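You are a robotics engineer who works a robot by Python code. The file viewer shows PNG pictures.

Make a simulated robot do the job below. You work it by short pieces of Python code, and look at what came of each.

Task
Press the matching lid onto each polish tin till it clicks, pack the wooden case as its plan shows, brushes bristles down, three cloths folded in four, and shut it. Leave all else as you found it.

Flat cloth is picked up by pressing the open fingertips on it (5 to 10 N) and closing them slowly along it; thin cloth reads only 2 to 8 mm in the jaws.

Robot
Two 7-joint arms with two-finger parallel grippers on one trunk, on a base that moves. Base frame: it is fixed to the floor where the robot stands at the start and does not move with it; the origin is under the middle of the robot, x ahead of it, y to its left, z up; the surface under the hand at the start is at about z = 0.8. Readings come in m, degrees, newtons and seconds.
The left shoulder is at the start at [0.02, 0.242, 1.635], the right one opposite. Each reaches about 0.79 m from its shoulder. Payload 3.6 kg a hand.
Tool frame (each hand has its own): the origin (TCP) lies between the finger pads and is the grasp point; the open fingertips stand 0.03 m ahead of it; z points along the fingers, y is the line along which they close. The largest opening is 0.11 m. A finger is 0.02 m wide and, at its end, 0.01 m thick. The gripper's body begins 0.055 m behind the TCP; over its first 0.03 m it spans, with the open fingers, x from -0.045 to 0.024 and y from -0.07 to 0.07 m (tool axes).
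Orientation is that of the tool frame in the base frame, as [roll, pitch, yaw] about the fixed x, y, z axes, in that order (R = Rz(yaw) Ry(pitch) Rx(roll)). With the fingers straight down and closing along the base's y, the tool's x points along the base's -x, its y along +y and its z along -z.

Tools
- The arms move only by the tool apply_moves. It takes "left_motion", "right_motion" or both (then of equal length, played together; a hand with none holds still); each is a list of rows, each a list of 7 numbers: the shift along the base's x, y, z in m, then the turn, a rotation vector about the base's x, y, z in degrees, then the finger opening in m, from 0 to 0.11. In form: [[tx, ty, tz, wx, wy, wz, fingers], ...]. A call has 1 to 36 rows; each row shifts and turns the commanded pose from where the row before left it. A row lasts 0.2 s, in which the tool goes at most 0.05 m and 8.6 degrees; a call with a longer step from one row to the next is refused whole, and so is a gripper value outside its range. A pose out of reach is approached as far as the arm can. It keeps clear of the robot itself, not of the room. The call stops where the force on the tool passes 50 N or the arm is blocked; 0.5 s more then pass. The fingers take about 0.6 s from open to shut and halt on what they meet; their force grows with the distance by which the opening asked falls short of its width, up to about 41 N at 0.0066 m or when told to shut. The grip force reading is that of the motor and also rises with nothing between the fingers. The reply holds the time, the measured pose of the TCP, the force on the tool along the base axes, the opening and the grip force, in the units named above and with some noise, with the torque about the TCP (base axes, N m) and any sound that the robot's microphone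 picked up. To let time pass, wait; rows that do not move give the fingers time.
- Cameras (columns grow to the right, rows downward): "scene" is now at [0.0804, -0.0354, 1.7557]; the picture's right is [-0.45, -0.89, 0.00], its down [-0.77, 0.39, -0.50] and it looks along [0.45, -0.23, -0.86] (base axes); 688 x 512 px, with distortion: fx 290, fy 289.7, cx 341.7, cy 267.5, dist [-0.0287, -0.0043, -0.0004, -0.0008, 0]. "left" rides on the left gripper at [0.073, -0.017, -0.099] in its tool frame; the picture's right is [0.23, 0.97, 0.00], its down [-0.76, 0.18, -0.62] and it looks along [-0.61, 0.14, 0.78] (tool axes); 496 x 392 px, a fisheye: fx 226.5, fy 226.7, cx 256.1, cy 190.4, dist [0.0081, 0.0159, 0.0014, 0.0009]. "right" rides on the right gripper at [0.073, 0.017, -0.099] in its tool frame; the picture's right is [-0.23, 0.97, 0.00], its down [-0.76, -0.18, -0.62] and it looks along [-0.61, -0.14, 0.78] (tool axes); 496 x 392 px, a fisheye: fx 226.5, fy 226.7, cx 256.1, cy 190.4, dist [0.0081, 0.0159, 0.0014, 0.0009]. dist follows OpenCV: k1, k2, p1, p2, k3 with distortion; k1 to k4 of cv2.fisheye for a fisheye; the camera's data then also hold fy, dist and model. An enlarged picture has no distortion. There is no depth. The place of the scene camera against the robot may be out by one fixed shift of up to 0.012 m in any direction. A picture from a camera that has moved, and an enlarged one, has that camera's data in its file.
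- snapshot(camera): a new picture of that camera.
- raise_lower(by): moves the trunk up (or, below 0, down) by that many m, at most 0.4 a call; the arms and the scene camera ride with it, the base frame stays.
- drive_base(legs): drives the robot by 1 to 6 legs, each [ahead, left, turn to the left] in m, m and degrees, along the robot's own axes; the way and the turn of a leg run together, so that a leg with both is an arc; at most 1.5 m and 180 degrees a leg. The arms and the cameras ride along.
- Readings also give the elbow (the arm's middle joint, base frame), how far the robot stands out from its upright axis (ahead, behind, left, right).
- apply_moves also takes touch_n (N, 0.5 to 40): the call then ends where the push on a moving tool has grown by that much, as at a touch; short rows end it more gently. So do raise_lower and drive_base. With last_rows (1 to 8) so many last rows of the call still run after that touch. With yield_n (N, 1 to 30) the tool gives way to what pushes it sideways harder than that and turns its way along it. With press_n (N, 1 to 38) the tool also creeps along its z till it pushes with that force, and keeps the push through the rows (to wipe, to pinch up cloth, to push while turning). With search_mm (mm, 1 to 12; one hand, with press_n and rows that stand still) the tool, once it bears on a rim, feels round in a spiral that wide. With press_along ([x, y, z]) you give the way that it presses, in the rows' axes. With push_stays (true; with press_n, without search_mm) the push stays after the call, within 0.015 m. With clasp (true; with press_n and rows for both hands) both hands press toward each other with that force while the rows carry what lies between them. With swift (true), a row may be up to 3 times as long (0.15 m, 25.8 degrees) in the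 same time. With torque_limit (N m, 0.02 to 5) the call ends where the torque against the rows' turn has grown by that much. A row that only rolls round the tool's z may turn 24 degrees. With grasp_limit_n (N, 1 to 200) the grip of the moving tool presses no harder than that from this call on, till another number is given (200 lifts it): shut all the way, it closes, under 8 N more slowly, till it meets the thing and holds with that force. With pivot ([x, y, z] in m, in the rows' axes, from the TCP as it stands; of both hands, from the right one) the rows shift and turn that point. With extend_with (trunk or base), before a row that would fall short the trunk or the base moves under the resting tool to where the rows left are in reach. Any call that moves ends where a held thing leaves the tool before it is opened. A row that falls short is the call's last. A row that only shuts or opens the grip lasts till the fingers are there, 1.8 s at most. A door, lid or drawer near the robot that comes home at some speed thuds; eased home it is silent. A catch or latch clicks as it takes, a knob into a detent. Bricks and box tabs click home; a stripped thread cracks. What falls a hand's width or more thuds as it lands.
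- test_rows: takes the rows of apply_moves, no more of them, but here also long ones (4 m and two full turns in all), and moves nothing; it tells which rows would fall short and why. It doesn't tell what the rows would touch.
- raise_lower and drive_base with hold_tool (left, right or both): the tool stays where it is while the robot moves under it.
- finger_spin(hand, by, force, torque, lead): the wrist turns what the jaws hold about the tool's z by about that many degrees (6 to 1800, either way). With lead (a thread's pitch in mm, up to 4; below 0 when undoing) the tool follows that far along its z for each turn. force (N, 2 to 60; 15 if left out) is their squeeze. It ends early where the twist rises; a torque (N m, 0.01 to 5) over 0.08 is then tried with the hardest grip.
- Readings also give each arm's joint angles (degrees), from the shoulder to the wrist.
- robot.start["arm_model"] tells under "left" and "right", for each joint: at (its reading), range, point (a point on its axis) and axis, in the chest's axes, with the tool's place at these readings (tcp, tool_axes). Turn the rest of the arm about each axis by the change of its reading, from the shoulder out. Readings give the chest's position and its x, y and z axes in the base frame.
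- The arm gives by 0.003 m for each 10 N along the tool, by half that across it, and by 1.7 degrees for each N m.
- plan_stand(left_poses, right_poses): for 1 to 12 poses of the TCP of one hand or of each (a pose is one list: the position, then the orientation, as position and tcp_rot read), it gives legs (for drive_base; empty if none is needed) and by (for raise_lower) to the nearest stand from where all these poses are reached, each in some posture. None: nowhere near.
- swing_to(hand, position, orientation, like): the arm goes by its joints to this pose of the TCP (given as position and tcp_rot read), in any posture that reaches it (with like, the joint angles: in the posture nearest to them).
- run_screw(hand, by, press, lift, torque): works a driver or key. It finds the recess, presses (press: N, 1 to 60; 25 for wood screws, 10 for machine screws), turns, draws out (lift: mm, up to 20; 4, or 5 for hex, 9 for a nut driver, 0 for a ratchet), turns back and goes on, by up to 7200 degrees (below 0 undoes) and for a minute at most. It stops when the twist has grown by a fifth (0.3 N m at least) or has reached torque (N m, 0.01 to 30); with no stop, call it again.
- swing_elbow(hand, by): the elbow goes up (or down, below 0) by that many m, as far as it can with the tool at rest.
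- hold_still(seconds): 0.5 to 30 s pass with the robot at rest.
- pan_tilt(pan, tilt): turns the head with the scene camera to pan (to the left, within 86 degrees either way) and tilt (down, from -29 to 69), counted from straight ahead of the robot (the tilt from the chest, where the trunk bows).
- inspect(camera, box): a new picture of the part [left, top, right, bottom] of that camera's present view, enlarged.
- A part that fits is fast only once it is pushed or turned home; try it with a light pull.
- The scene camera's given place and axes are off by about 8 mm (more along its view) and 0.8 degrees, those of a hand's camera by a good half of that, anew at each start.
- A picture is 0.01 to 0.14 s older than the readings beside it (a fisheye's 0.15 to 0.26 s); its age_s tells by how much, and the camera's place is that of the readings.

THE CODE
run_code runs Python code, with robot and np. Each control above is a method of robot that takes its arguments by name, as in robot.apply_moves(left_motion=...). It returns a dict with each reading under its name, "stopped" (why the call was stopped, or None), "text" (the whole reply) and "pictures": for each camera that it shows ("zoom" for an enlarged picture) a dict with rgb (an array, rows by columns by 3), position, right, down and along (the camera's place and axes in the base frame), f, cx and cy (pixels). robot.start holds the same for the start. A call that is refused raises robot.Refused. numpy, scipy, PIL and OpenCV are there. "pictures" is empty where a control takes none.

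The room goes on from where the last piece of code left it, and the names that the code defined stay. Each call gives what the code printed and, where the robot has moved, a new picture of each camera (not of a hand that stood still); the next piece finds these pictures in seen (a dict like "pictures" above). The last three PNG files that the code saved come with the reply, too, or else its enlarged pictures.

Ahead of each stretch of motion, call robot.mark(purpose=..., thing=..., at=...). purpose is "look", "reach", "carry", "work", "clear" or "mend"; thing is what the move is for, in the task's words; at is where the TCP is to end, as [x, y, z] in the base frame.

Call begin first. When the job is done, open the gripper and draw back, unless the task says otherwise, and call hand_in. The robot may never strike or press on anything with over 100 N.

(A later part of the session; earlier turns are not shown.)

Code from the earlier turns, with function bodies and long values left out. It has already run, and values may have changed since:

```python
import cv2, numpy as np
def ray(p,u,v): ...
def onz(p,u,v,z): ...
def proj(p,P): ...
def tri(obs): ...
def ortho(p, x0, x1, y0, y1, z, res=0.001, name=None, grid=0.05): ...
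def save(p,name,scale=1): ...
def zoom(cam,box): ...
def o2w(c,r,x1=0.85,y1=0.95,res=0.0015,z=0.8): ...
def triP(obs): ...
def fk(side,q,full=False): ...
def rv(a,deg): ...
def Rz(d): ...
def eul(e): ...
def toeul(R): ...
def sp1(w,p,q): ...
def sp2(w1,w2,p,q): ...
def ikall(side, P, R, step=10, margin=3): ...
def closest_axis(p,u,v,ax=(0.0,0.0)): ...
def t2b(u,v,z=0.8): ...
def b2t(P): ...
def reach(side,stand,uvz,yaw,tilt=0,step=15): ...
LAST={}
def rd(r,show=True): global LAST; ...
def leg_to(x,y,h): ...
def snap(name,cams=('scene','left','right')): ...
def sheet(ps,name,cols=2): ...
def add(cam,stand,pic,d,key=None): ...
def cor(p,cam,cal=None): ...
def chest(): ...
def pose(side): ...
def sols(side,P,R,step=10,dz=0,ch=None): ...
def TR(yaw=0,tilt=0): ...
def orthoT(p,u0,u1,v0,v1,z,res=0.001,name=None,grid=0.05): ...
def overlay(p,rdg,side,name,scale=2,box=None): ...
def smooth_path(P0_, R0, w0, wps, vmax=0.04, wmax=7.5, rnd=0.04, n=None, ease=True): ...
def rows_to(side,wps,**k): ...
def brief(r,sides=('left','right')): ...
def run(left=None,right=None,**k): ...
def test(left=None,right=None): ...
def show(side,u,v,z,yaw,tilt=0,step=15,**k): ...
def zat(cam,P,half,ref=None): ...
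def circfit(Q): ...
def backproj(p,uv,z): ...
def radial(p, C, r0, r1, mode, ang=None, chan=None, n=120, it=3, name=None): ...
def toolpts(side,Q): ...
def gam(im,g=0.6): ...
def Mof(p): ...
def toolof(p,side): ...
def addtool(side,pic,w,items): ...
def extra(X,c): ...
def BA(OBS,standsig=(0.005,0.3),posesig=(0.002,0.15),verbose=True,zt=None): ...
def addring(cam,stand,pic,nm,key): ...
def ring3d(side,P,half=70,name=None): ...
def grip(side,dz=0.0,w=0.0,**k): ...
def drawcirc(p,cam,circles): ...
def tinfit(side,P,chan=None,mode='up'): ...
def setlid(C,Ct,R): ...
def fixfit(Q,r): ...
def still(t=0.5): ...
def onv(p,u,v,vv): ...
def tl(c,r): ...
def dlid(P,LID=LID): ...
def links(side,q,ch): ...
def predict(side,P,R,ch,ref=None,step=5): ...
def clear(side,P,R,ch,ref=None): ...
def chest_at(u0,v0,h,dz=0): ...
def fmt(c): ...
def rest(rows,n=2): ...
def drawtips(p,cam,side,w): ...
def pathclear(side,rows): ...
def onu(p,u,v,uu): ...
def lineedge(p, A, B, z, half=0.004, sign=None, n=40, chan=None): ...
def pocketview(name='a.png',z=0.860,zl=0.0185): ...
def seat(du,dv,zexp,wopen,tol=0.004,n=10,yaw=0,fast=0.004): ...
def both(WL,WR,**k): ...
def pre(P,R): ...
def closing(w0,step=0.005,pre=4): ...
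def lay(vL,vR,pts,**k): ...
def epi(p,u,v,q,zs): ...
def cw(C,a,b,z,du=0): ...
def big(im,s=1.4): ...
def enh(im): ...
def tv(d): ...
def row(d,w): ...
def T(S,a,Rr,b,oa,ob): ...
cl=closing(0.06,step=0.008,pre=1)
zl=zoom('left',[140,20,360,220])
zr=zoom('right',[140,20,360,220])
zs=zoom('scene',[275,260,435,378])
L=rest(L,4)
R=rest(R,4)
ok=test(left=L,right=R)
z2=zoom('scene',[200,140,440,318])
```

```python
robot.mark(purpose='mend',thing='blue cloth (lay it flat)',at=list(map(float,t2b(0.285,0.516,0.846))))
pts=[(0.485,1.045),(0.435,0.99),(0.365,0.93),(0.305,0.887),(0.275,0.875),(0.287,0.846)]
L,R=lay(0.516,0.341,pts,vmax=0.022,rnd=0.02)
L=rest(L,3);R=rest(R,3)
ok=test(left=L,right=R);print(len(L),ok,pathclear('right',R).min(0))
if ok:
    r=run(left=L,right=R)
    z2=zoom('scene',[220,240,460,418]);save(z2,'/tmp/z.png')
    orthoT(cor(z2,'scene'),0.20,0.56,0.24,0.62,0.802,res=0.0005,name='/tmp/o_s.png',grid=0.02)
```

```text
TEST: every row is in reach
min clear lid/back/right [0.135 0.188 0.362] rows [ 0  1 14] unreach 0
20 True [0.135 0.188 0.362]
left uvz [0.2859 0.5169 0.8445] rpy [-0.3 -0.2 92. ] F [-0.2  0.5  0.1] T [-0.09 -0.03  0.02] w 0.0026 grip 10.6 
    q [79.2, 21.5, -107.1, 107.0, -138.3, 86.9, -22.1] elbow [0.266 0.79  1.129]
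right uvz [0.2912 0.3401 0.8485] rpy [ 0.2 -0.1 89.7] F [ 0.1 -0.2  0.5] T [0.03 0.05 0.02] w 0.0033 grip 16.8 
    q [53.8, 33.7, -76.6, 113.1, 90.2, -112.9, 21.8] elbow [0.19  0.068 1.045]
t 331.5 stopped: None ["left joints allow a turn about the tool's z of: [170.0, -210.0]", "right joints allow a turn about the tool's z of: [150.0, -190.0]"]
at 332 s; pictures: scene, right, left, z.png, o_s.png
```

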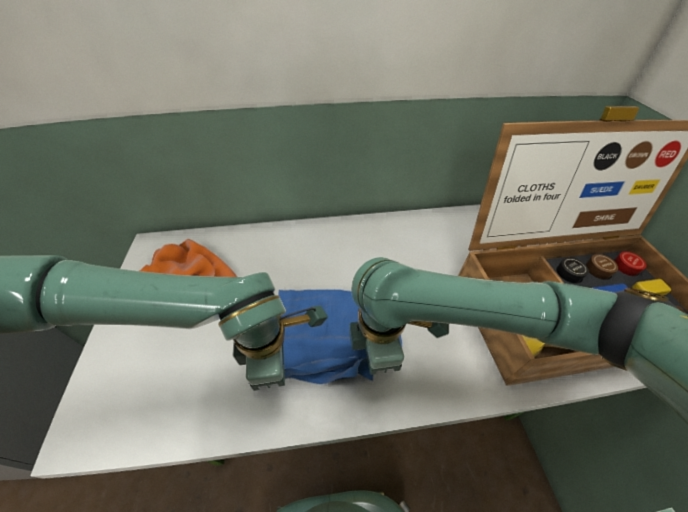

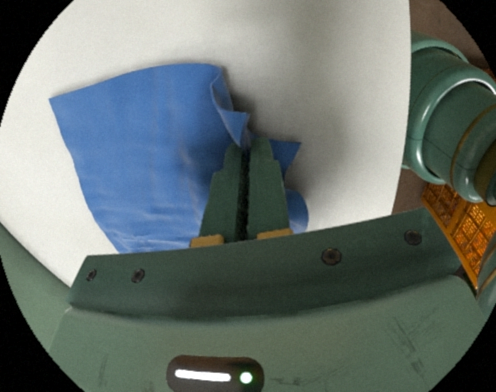

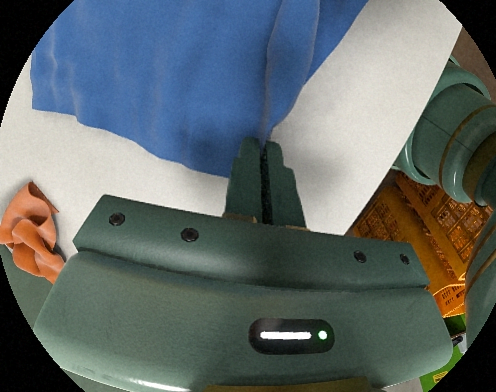

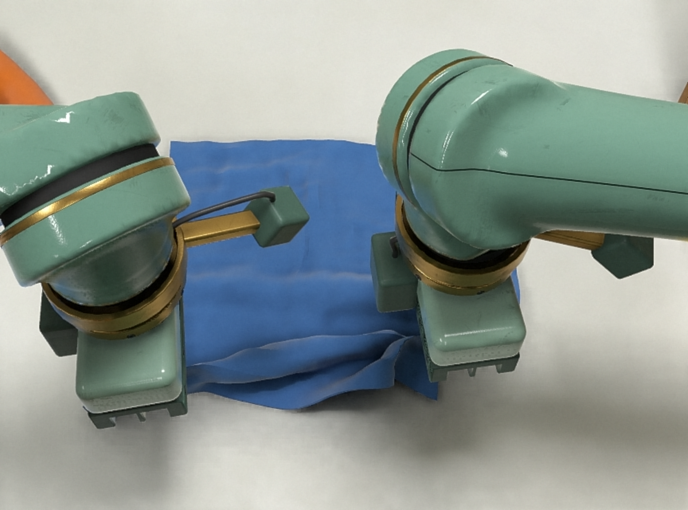

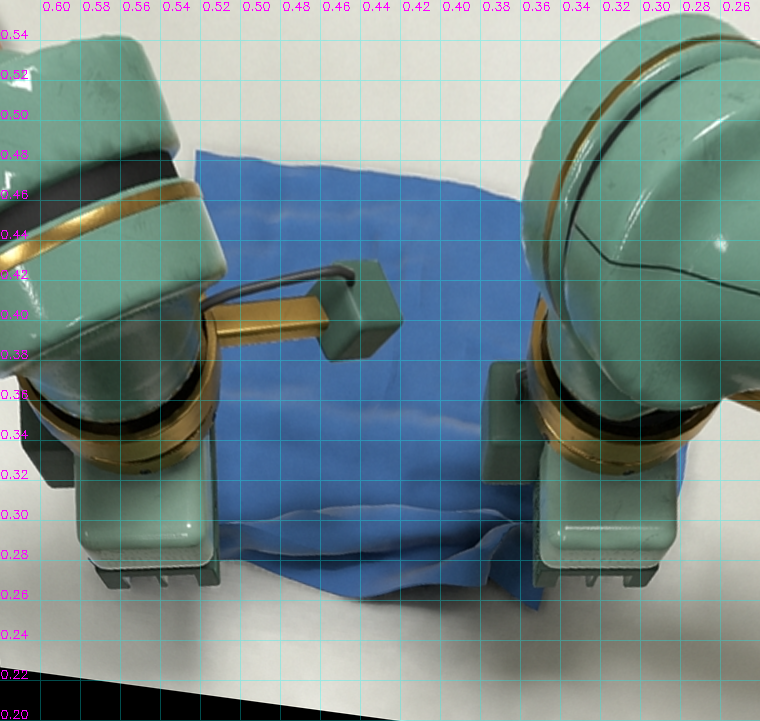

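```python
ps={c:robot.snapshot(camera=c)['pictures'][c] for c in ['left','right']}
print('far-left',b2t(onz(cor(ps['left'],'left'),32,108,0.801)),'far-right',b2t(onz(cor(ps['right'],'right'),50,98,0.805)))
robot.mark(purpose='clear',thing='blue cloth (let go)',at=list(map(float,t2b(0.34,0.49,0.90))))
rel=[row([-0.008,0,0],w) for w in(0.016,0.032,0.048)]
PL1=pose('left')[0]+np.sum([r_[:3] for r_ in rel],0);PR1=pose('right')[0]+np.sum([r_[:3] for r_ in rel],0)
WL=[(PL1+[0,0,0.045],None,None),(t2b(0.35,0.495,0.905),TR(82),0.05)]
WR=[(PR1+[0,0,0.045],None,None),(t2b(0.33,0.32,0.909),TR(82),0.05)]
L2=smooth_path(PL1,pose('left')[1],0.048,WL,vmax=0.025,rnd=0.02,n=7)
R2=smooth_path(PR1,pose('right')[1],0.048,WR,vmax=0.025,rnd=0.02,n=7)
L=rest(rel+L2,2);R=rest(rel+R2,2)
ok=test(left=L,right=R);print(len(L),ok)
if ok:
    r=run(left=L,right=R)
    z2=zoom('scene',[220,240,460,418])
    orthoT(cor(z2,'scene'),0.20,0.52,0.22,0.60,0.802,res=0.0005,name='/tmp/o_s.png',grid=0.02)
    ps={c:robot.snapshot(camera=c)['pictures'][c] for c in ['left','right']}
    for c in ps:
        q=cor(ps[c],c);q['rgb']=gam(q['rgb'],0.8)
        orthoT(q,0.20,0.52,0.22,0.60,0.802+0.004*(c=='right'),res=0.0005,name=f'/tmp/o_{c}.png',grid=0.02)
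```

```text
far-left [0.4863 0.5191 0.801 ] far-right [0.4312 0.2558 0.805 ]
TEST: every row is in reach
12 True
left uvz [0.3509 0.4944 0.9047] rpy [ 0.1  0.2 82. ] F [-0.2  0.3  0. ] T [-0.05 -0.02 -0.01] w 0.0512 grip 0.1 
    q [88.5, 16.6, -104.1, 96.9, -126.5, 89.4, -41.8] elbow [0.285 0.764 1.175]
right uvz [0.3303 0.3199 0.9094] rpy [-0.1  0.2 82.3] F [ 0.3 -0.3  0.3] T [0.04 0.05 0.01] w 0.0482 grip 0.0 
    q [62.9, 36.4, -73.4, 112.5, 103.3, -117.6, 28.1] elbow [0.211 0.056 1.084]
t 334.1 stopped: None ["left joints allow a turn about the tool's z of: [140.0, -240.0]", "right joints allow a turn about the tool's z of: [150.0, -210.0]"]
at 334 s; pictures: scene, right, left, o_s.png, o_left.png, o_right.png
```

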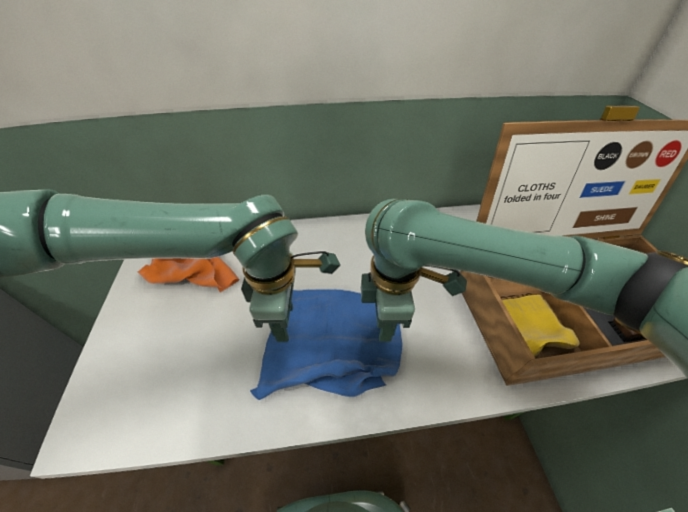

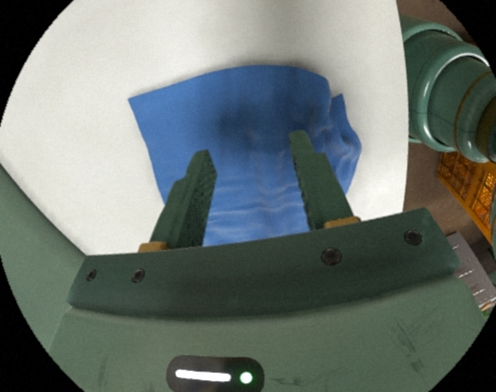

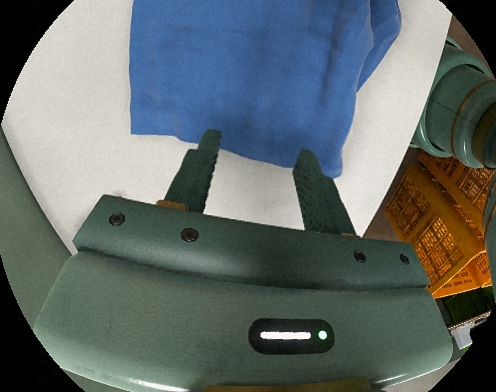

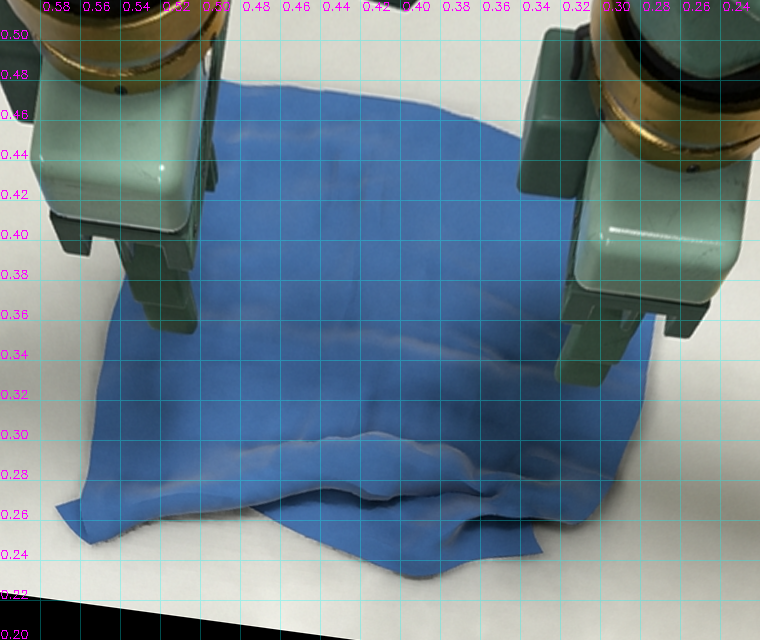

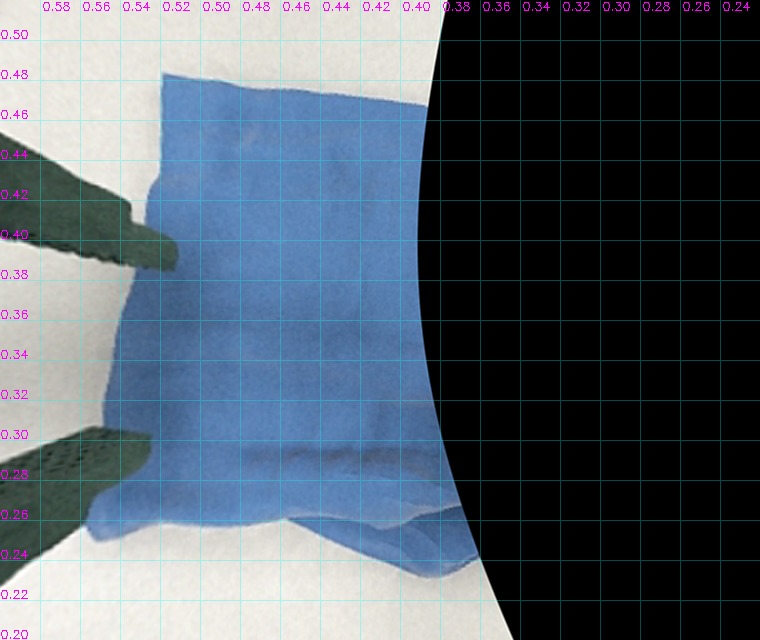

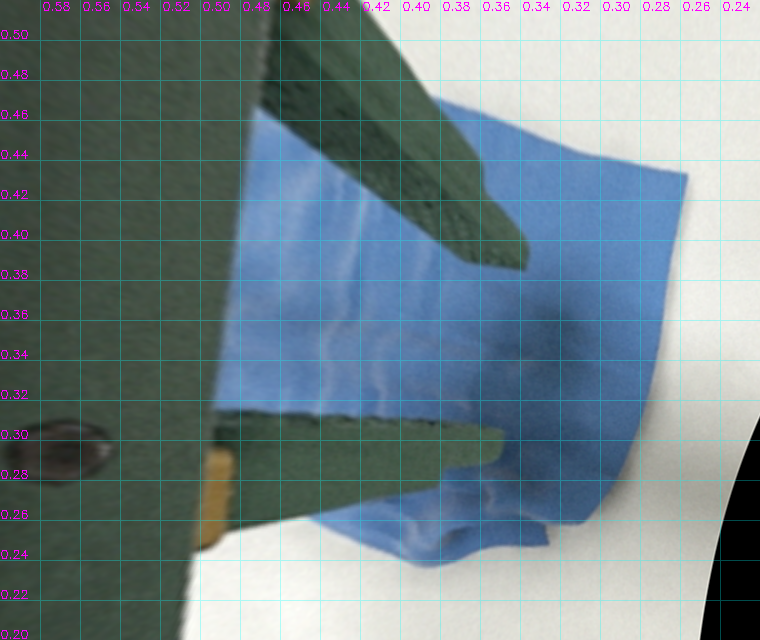

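```python
robot.mark(purpose='reach',thing='blue cloth (mid-line)',at=list(map(float,t2b(0.355,0.493,0.839))))
L,R=both([(t2b(0.355,0.493,0.839),TR(81),0.05)],[(t2b(0.322,0.323,0.843),TR(79),0.048)],vmax=0.02)
r=run(left=L,right=R)
r=run(left=closing(0.05,pre=3),right=closing(0.048,pre=3),press_n=7)
print(LAST['left_width'],LAST['right_width'])
if min(LAST['left_width'],LAST['right_width'])>0.001:
    robot.mark(purpose='work',thing='blue cloth (first fold)',at=list(map(float,t2b(0.42,0.50,0.99))))
    L,R=both([(t2b(0.36,0.493,0.90),None,0.0),(t2b(0.42,0.50,0.992),TR(90),0.0)],[(t2b(0.335,0.322,0.904),None,0.0),(t2b(0.424,0.327,0.996),TR(90),0.0)],vmax=0.022,rnd=0.04)
    L=rest(L,4);R=rest(R,4)
    r=run(left=L,right=R)
z2=zoom('scene',[220,180,440,343]);save(z2,'/tmp/z.png')
```

```text
left uvz [0.3547 0.4932 0.839 ] rpy [-0.1  0.2 81. ] F [-0.   0.2  0.3] T [-0.05 -0.01 -0.01] w 0.0512 grip 0.0 
    q [80.4, 14.2, -105.6, 88.7, -130.5, 84.2, -44.0] elbow [0.277 0.752 1.132]
right uvz [0.3214 0.3232 0.843 ] rpy [-0.  -0.1 79.3] F [ 0.2 -0.2  0.3] T [0.02 0.04 0.  ] w 0.0482 grip 0.0 
    q [53.3, 34.2, -73.0, 107.5, 90.3, -111.4, 24.5] elbow [0.189 0.066 1.044]
t 335.5 stopped: None ["left joints allow a turn about the tool's z of: [140.0, -240.0]", "right joints allow a turn about the tool's z of: [140.0, -190.0]"]
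left uvz [0.3541 0.4929 0.8306] rpy [ 0.2 -0.3 80.7] F [-0.6 -0.4  5.4] T [-0.1   0.03  0.  ] w 0.002 grip 40.6 
    q [79.4, 14.2, -105.9, 88.0, -130.8, 82.7, -44.0] elbow [0.275 0.751 1.127]
right uvz [0.3213 0.3234 0.8333] rpy [ 0.1  0.1 79. ] F [-0.   0.7  7.3] T [0.06 0.06 0.01] w 0.0026 grip 5.4 
    q [52.2, 34.0, -73.0, 106.2, 88.3, -109.6, 23.0] elbow [0.186 0.068 1.04 ]
t 348.9 stopped: None ["left joints allow a turn about the tool's z of: [140.0, -240.0]", "right joints allow a turn about the tool's z of: [150.0, -190.0]"]
0.002 0.0026
left uvz [0.4207 0.4999 0.9899] rpy [-0.2  0.6 90. ] F [-0.3  0.4 -0.1] T [-0.07 -0.05 -0.03] w 0.002 grip 41.0 
    q [97.4, 14.6, -99.5, 83.9, -118.0, 97.8, -50.8] elbow [0.291 0.753 1.225]
right uvz [0.4238 0.3269 0.9934] rpy [ 0.1 -0.2 89.9] F [ 0.2 -0.2  0.2] T [0.04 0.06 0.  ] w 0.0026 grip 5.2 
    q [76.3, 28.2, -69.2, 93.2, 117.3, -126.9, 15.2] elbow [0.257 0.095 1.136]
t 352.0 stopped: None ["left joints allow a turn about the tool's z of: [120.0, -240.0]", "right joints allow a turn about the tool's z of: [170.0, -200.0]"]
at 352 s; pictures: scene, right, left, z.png
```

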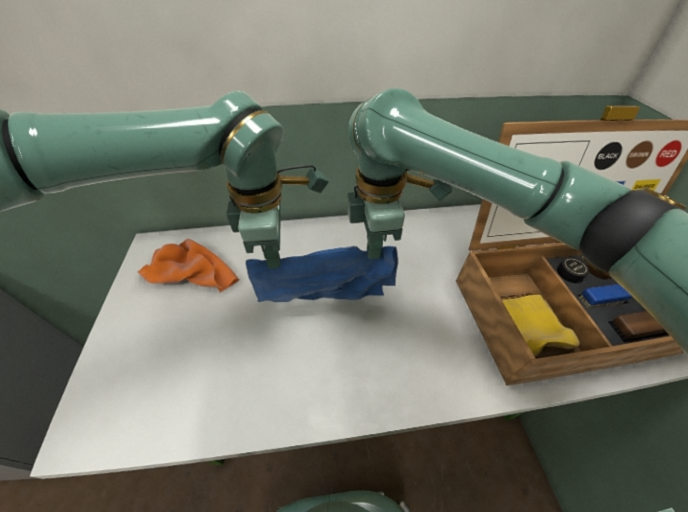

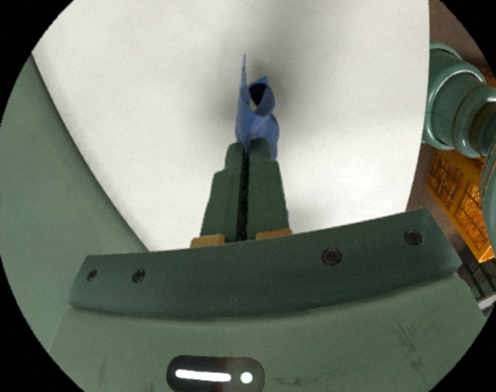

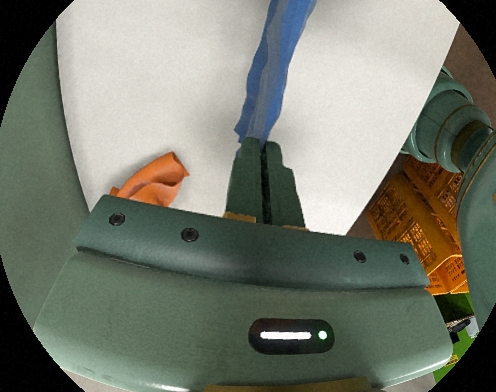

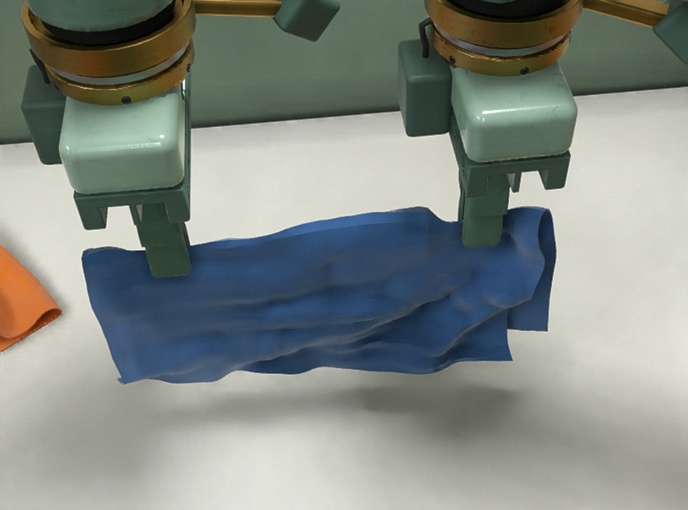

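```python
zr=zoom('right',[190,35,320,165]);zl=zoom('left',[190,40,320,170]);zs=zoom('scene',[235,225,415,345])
sheet([big(gam(zl['rgb']),1.38),big(gam(zr['rgb']),1.38),gam(zs['rgb'])],'/tmp/s.png')
print(zs['rgb'].shape)
```

```text
(510, 688, 3)
at 353 s; pictures: s.png
```

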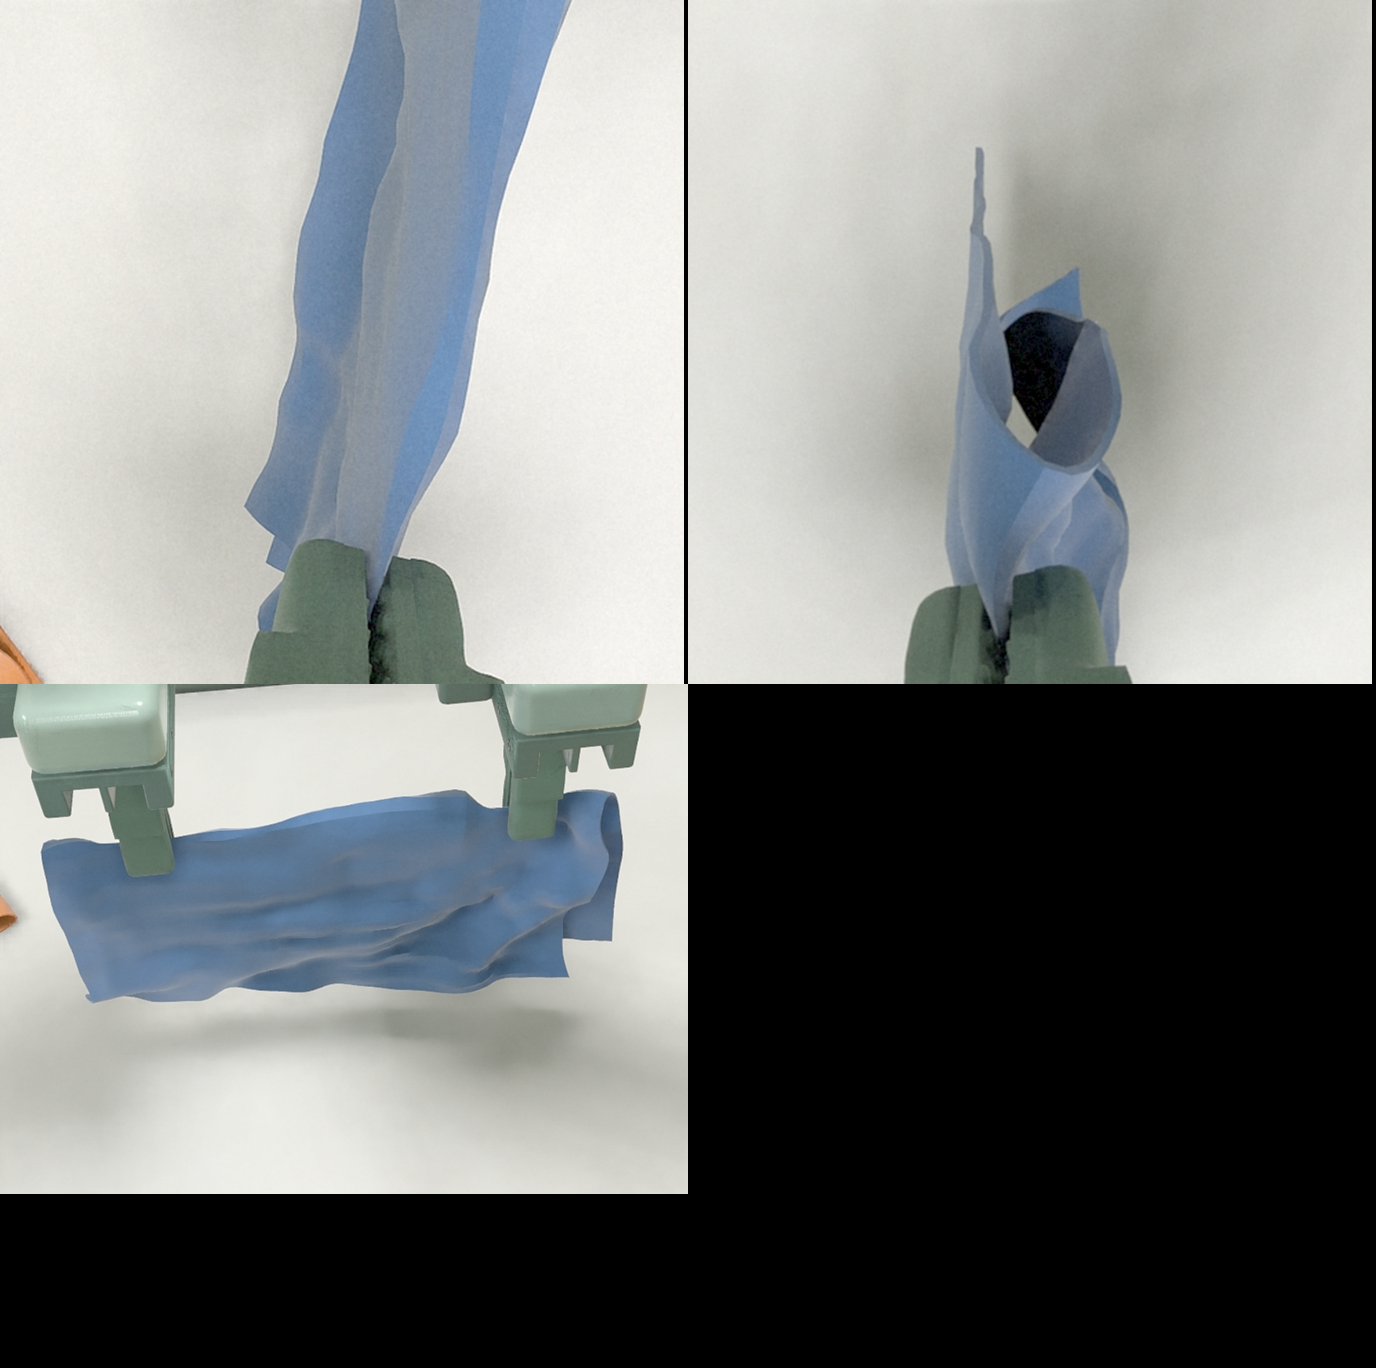

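```python
S,Rr,Ll=cor(zs,'scene'),cor(zr,'right'),cor(zl,'left')
print('far half R',T(S,(612,940),Rr,(979,148),(0,684),(688,0)))
print('near half R',T(S,(568,976),Rr,(1077,268),(0,684),(688,0)))
print('L a',T(S,(86,996),Ll,(246,507),(0,684),(0,0)),T(S,(93,1002),Ll,(246,507),(0,684),(0,0)))
print('L b',T(S,(86,996),Ll,(267,563),(0,684),(0,0)),T(S,(93,1002),Ll,(267,563),(0,684),(0,0)))
```

```text
far half R (array([0.4212, 0.2748, 0.8579]), np.float64(0.0002))
near half R (array([0.4064, 0.3015, 0.8499]), np.float64(0.0003))
L a (array([0.4415, 0.5555, 0.8256]), np.float64(0.0072)) (array([0.4409, 0.5548, 0.8216]), np.float64(0.0049))
L b (array([0.4317, 0.5566, 0.8432]), np.float64(0.0016)) (array([0.4309, 0.5557, 0.8401]), np.float64(0.0007))
at 353 s; pictures: none, as the robot has not moved
```

```python
robot.mark(purpose='work',thing='blue cloth (lay the first fold down)',at=list(map(float,t2b(0.27,0.50,0.845))))
L,R=lay(0.50,0.326,[(0.418,0.948),(0.36,0.912),(0.305,0.868),(0.27,0.845)],vmax=0.02,rnd=0.03)
L=rest(L,1)+rel;R=rest(R,1)+rel
ok=test(left=L,right=R)
if ok:
    r=run(left=L,right=R)
    robot.mark(purpose='reach',thing='blue cloth (middle of the strip)',at=list(map(float,t2b(0.33,0.41,0.93))))
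    PL1,PR1=pose('left')[0],pose('right')[0]
    L,R=both([(PL1+[0,0,0.05],None,None),(t2b(0.36,0.68,0.98),TR(100),0.05)],[(PR1+[0,0,0.05],None,None),(t2b(0.335,0.40,0.93),TR(180),0.085)],vmax=0.03,rnd=0.03)
    L=rest(L,2);R=rest(R,2)
    if test(left=L,right=R): r=run(left=L,right=R)
    z2=zoom('scene',[240,280,420,414]);save(z2,'/tmp/z.png')
    orthoT(cor(z2,'scene'),0.20,0.46,0.24,0.60,0.804,res=0.0004,name='/tmp/o_s.png',grid=0.02)
    zr=zoom('right',[90,0,410,220]);q=cor(zr,'right');q['rgb']=enh(q['rgb'])
    orthoT(q,0.20,0.46,0.24,0.60,0.808,res=0.0004,name='/tmp/o_r.png',grid=0.02)
```

```text
TEST: every row is in reach
left uvz [0.2454 0.5005 0.845 ] rpy [-0.1  0.4 90. ] F [0.5 0.7 0.5] T [-0.1   0.04  0.  ] w 0.0479 grip 0.0 
    q [78.5, 18.4, -109.0, 112.5, -142.3, 89.8, -16.2] elbow [0.269 0.774 1.122]
right uvz [0.25   0.3255 0.8488] rpy [-0.2 -0.1 89.8] F [ 0.4 -0.2  0.1] T [0.06 0.07 0.  ] w 0.0479 grip 0.1 
    q [49.2, 38.0, -75.9, 122.0, 89.0, -115.8, 26.6] elbow [0.167 0.049 1.037]
t 357.0 stopped: None ["left joints allow a turn about the tool's z of: [190.0, -210.0]", "right joints allow a turn about the tool's z of: [140.0, -190.0]"]
TEST: every row is in reach
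left uvz [0.3608 0.6799 0.9801] rpy [-0.2 -0.2 99.8] F [0.1 0.4 0.1] T [-0.06  0.01  0.  ] w 0.0508 grip 0.1 
    q [98.2, 49.2, -102.5, 112.3, -121.5, 94.6, -45.5] elbow [0.207 0.92  1.226]
right uvz [0.3345 0.4002 0.9298] rpy [   0.3   -0.1 -179.8] F [ 0.3 -0.3  0.3] T [0.04 0.05 0.  ] w 0.0845 grip 0.0 
    q [59.9, 20.3, -66.7, 105.9, 108.2, -134.1, -56.4] elbow [0.233 0.136 1.055]
t 360.5 stopped: None ["left joints allow a turn about the tool's z of: [130.0, -240.0]", "right joints allow a turn about the tool's z of: [240.0, -130.0]"]
at 361 s; pictures: scene, right, left, z.png, o_s.png, o_r.png
```

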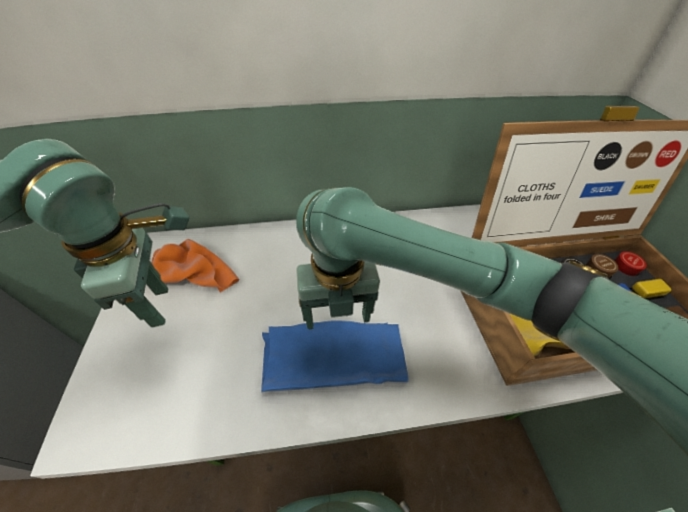

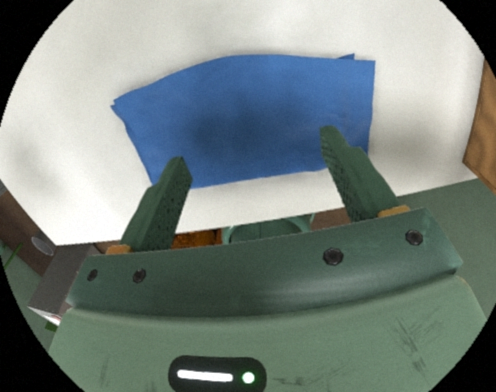

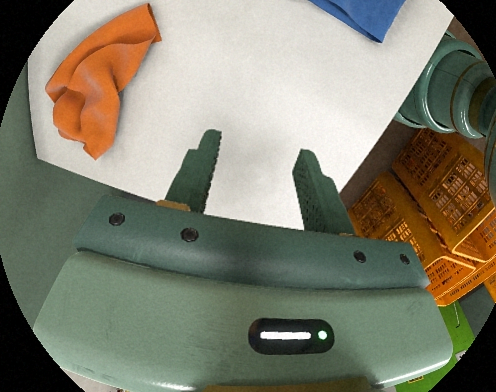

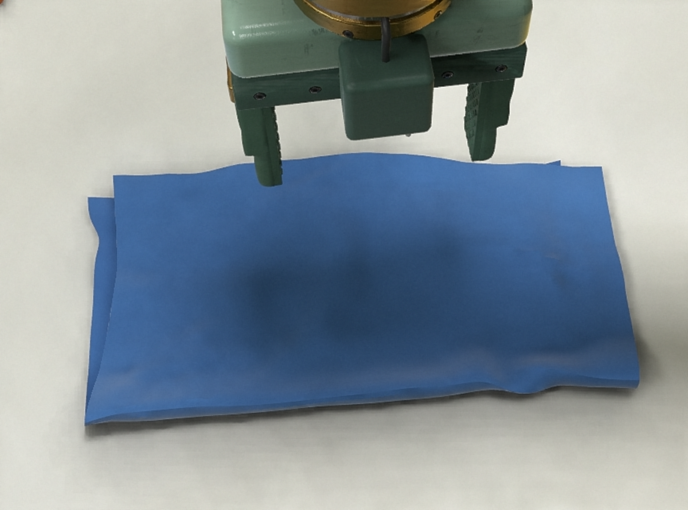

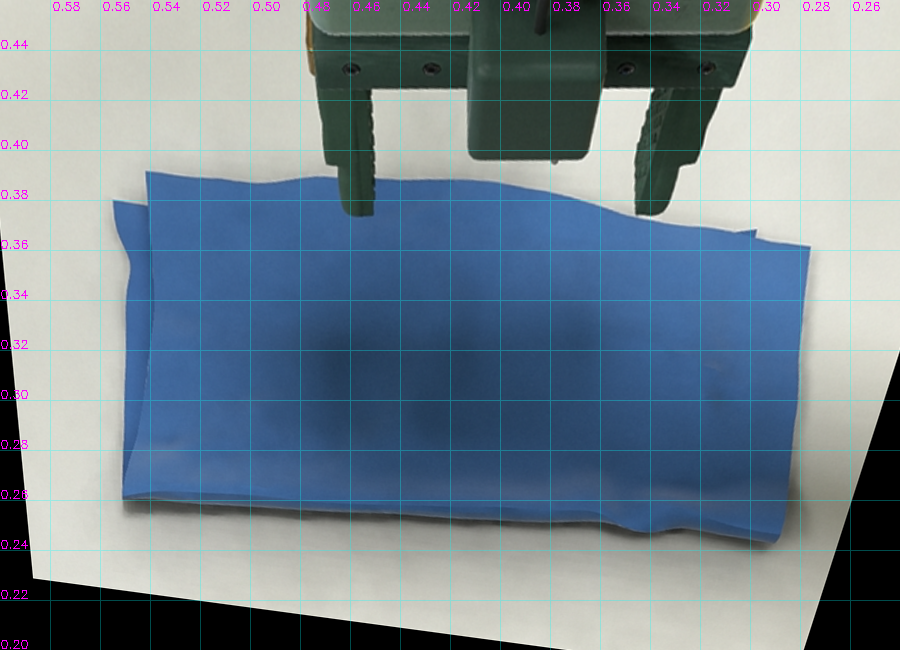

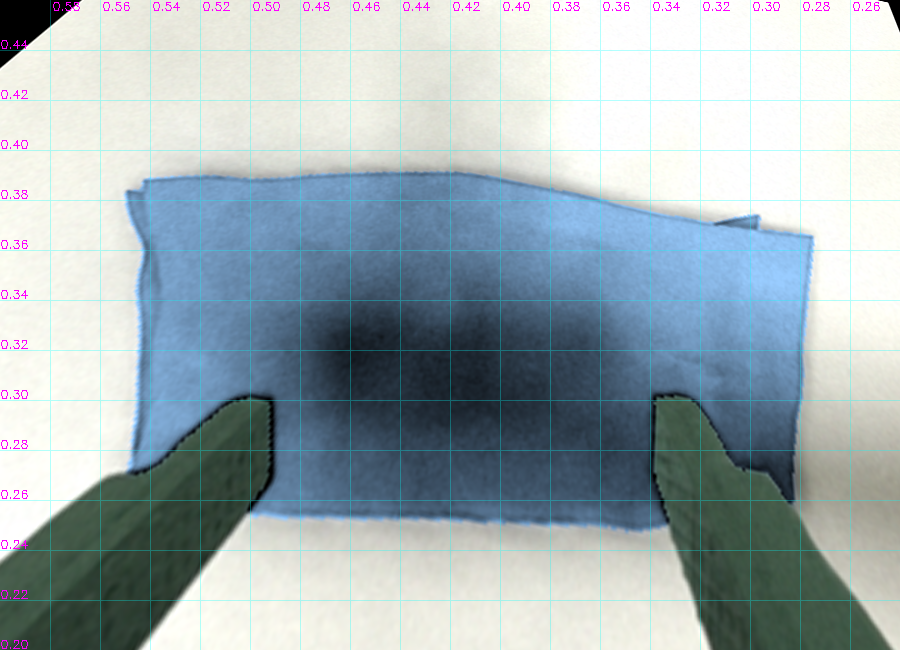

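```python
P=t2b(0.314,0.409,0.848)
robot.mark(purpose='reach',thing='blue cloth (middle of the strip)',at=list(map(float,P)))
R=rows_to('right',[(t2b(0.316,0.408,0.875),TR(177),0.082),(P,TR(176),0.082)],vmax=0.02,rnd=0.02)
if test(right=R):
    r=run(right=R)
    r=run(right=closing(0.082,pre=4),press_n=8)
zr=zoom('right',[110,0,390,240]);zs=zoom('scene',[250,300,420,426]);zl=zoom('left',[280,0,440,120])
sheet([big(enh(zr['rgb']),1.38),enh(zs['rgb'])],'/tmp/s.png')
```

```text
TEST: every row is in reach
right uvz [0.3138 0.4089 0.8485] rpy [ -0.1   0.1 175.8] F [ 0.1 -0.3  0.4] T [0.06 0.03 0.  ] w 0.0815 grip 0.0 
    q [47.7, 17.9, -66.6, 101.6, 89.9, -126.4, -61.7] elbow [0.193 0.148 1.004]
t 362.2 stopped: None ["right joints allow a turn about the tool's z of: [230.0, -110.0]"]
right uvz [0.3142 0.4101 0.8328] rpy [  0.1  -0.1 176.1] F [0.1 1.  5.7] T [0.07 0.07 0.01] w 0.0089 grip 39.3 
    q [46.1, 17.4, -66.7, 99.5, 86.0, -123.1, -65.5] elbow [0.187 0.15  0.997]
t 366.5 stopped: None ["right joints allow a turn about the tool's z of: [240.0, -100.0]"]
at 367 s; pictures: scene, right, s.png
```

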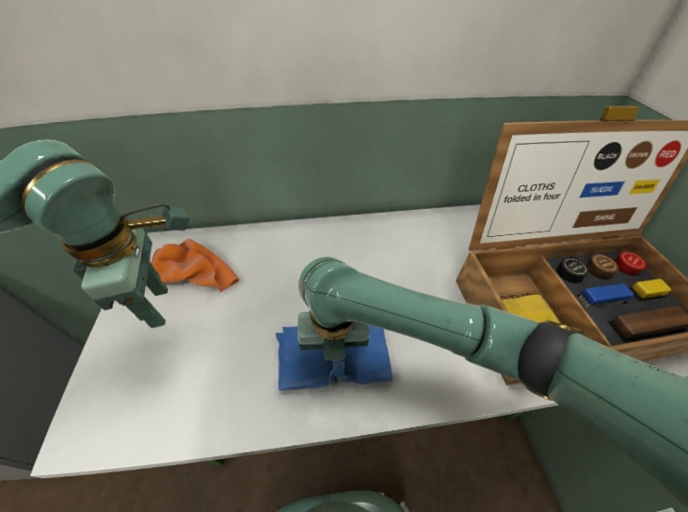

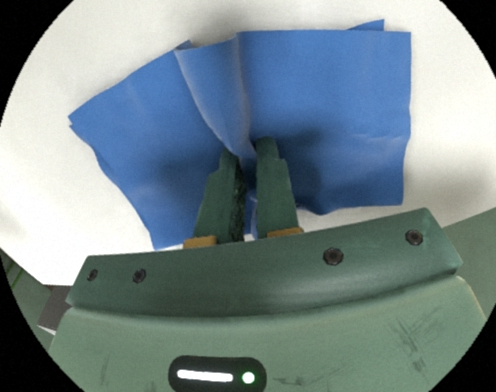

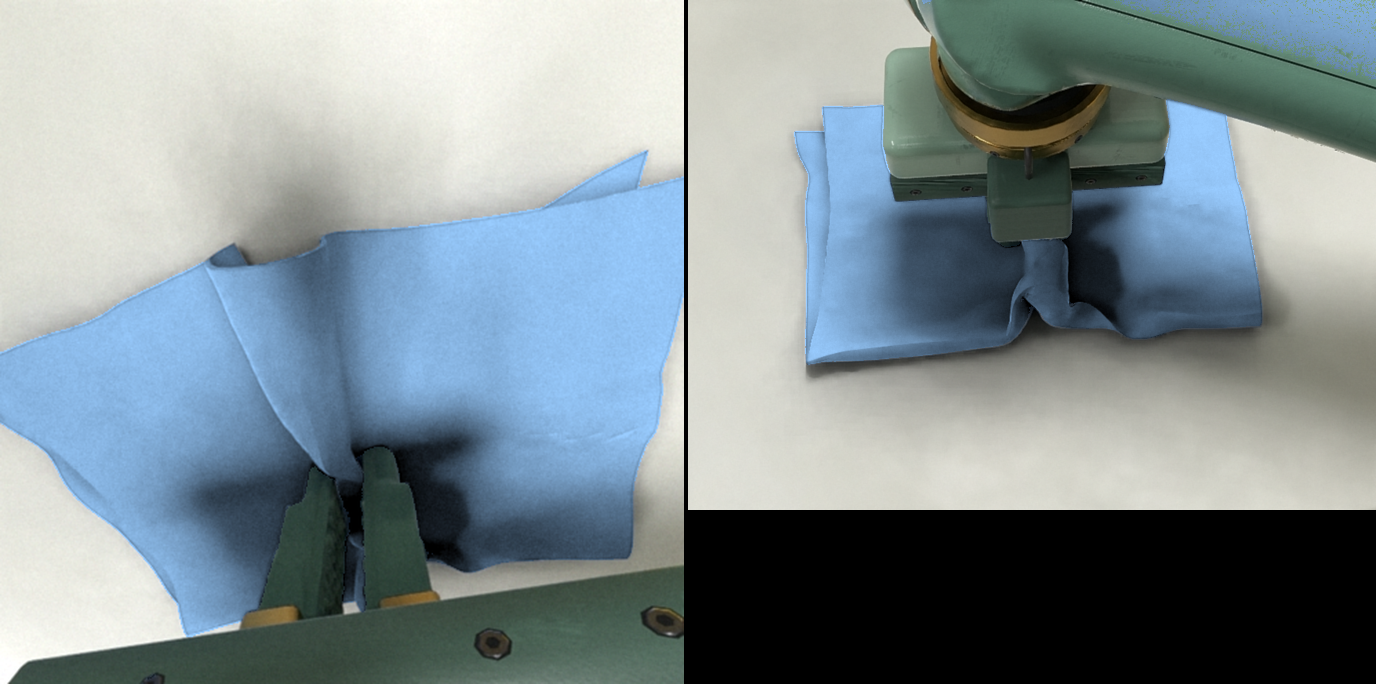

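```python
zr=zoom('right',[200,110,310,250]);zs=zoom('scene',[305,340,375,395]);
pl=robot.snapshot(camera='left')['pictures']['left']
print(proj(cor(pl,'left'),t2b(0.314,0.41,0.81)))
sheet([big(gam(zr['rgb'],0.5),1.38),gam(zs['rgb'],0.6),pl['rgb']],'/tmp/s.png')
```

```text
[[390.7112 -72.0075]]
at 367 s; pictures: s.png
```

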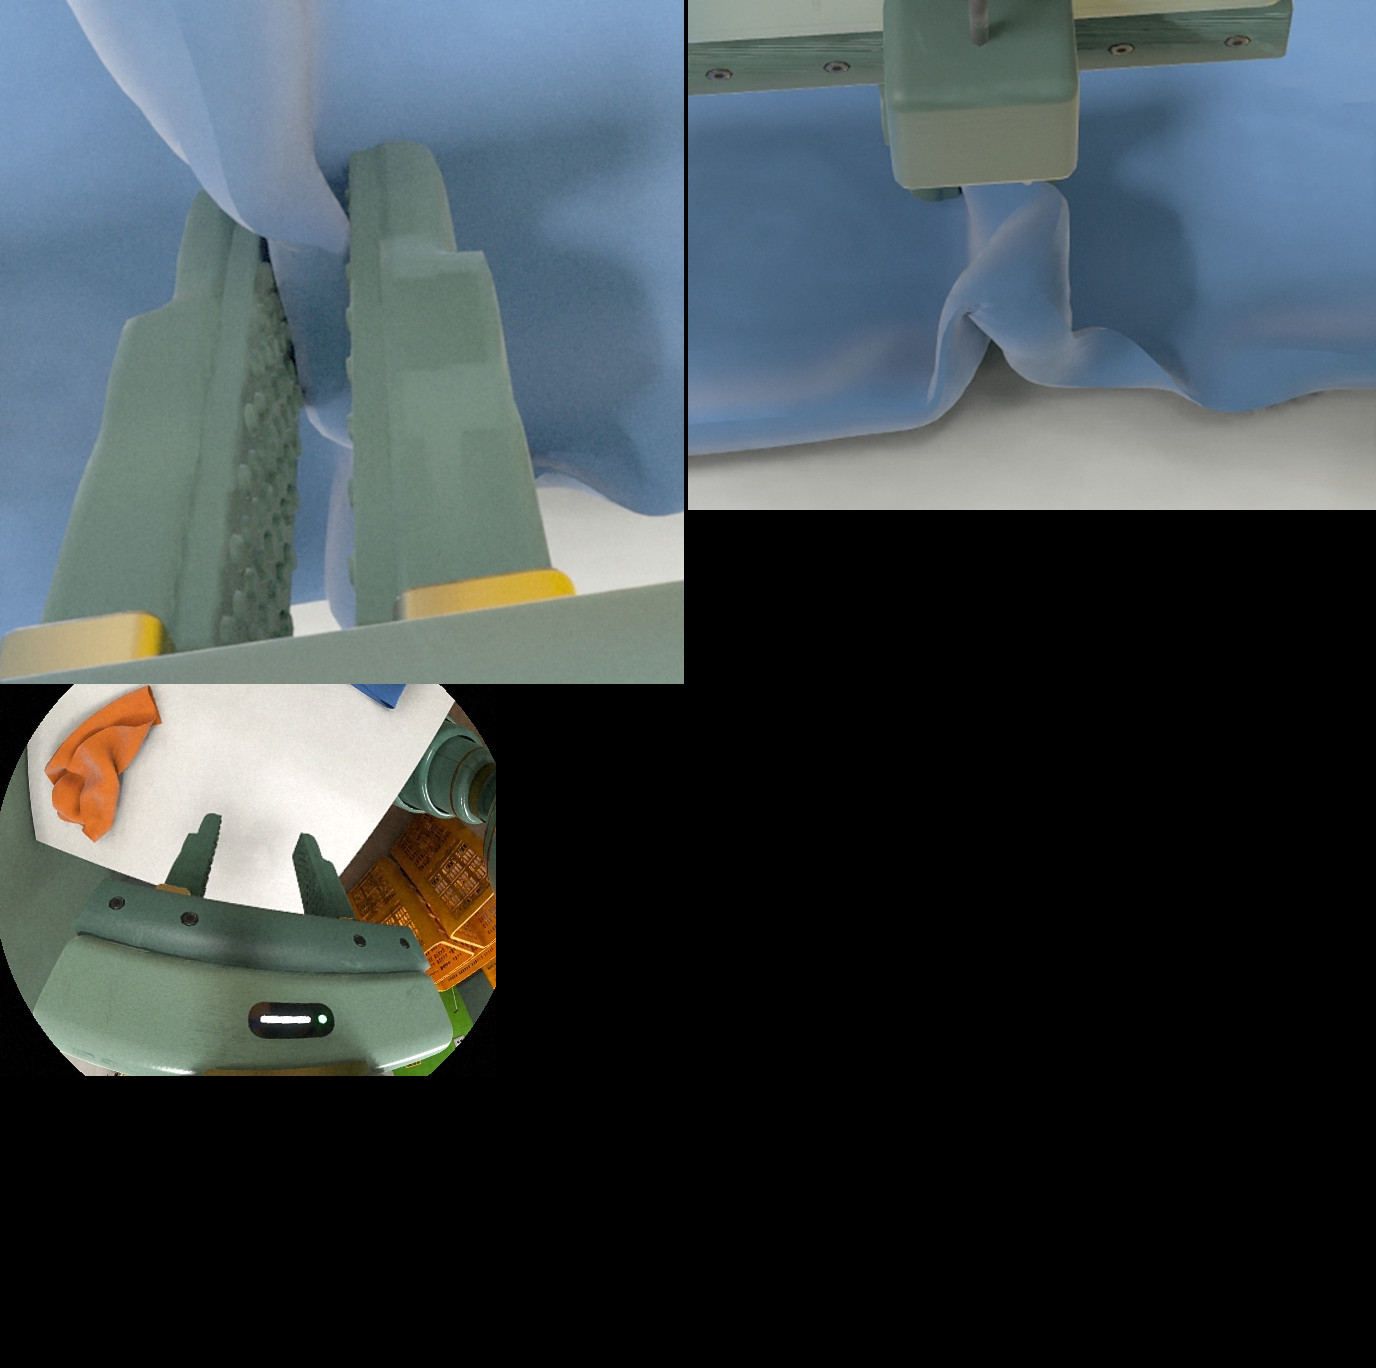

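```python
robot.mark(purpose='work',thing='blue cloth (second fold)',at=list(map(float,t2b(0.314,0.41,0.875))))
R=rest(rows_to('right',[(t2b(0.314,0.41,0.878),None,0.0)],vmax=0.01),3)
r=run(right=R)
zr=zoom('right',[130,0,370,240]);zs=zoom('scene',[270,320,400,416])
sheet([big(enh(zr['rgb']),1.38),enh(zs['rgb'])],'/tmp/s.png')
```

```text
right uvz [0.3144 0.4094 0.8748] rpy [ -0.1   0.  176.1] F [ 0.1 -0.3  0. ] T [0.06 0.02 0.  ] w 0.0089 grip 38.4 
    q [51.8, 18.6, -67.9, 104.4, 96.2, -129.3, -57.0] elbow [0.208 0.145 1.02 ]
t 368.4 stopped: None ["right joints allow a turn about the tool's z of: [230.0, -120.0]"]
at 368 s; pictures: scene, right, s.png
```

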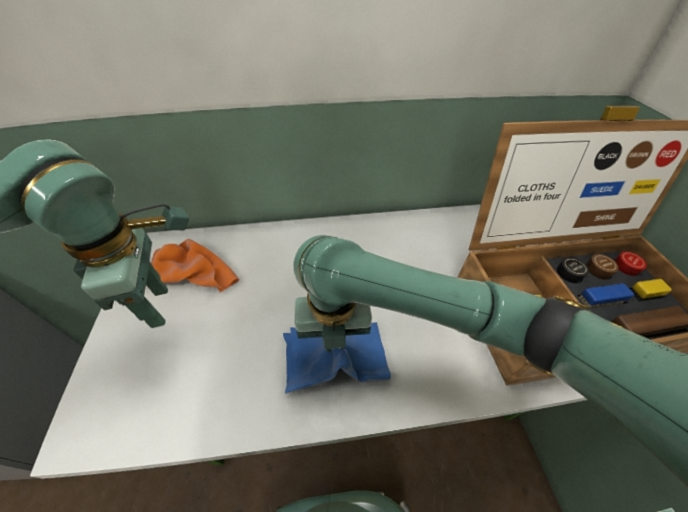

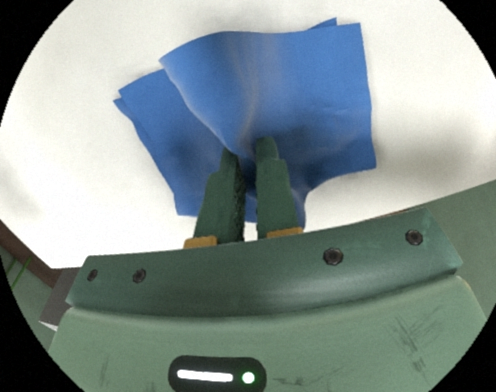

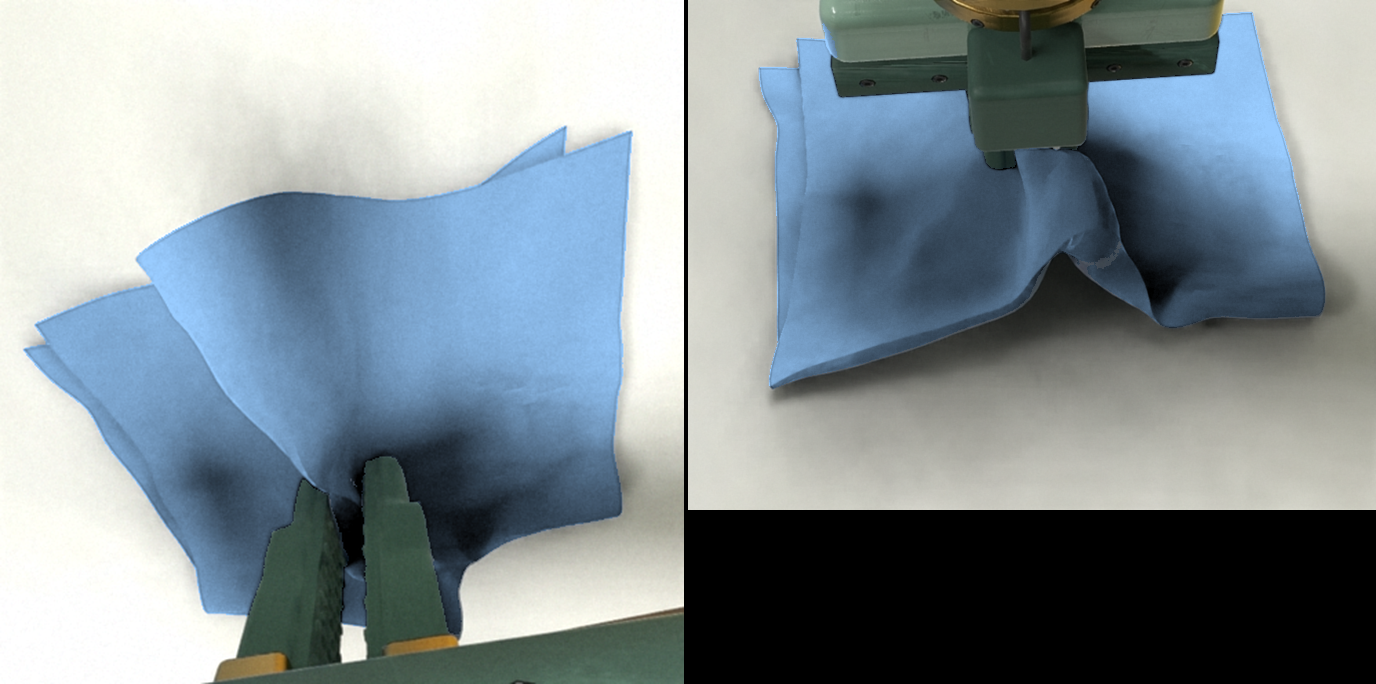

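```python
R=rest(rows_to('right',[(t2b(0.316,0.408,0.925),None,0.0)],vmax=0.014),2)
r=run(right=R)
zr=zoom('right',[130,0,370,240]);zs=zoom('scene',[270,300,400,396])
sheet([big(enh(zr['rgb']),1.38),enh(zs['rgb'])],'/tmp/s.png')
```

```text
right uvz [0.3153 0.4079 0.9255] rpy [ -0.1   0.  176.1] F [ 0.1 -0.4  0. ] T [0.06 0.03 0.  ] w 0.0089 grip 37.9 
    q [59.8, 19.9, -69.1, 108.7, 108.3, -134.2, -48.3] elbow [0.232 0.138 1.053]
t 369.9 stopped: None ["right joints allow a turn about the tool's z of: [230.0, -130.0]"]
at 370 s; pictures: scene, right, s.png
```

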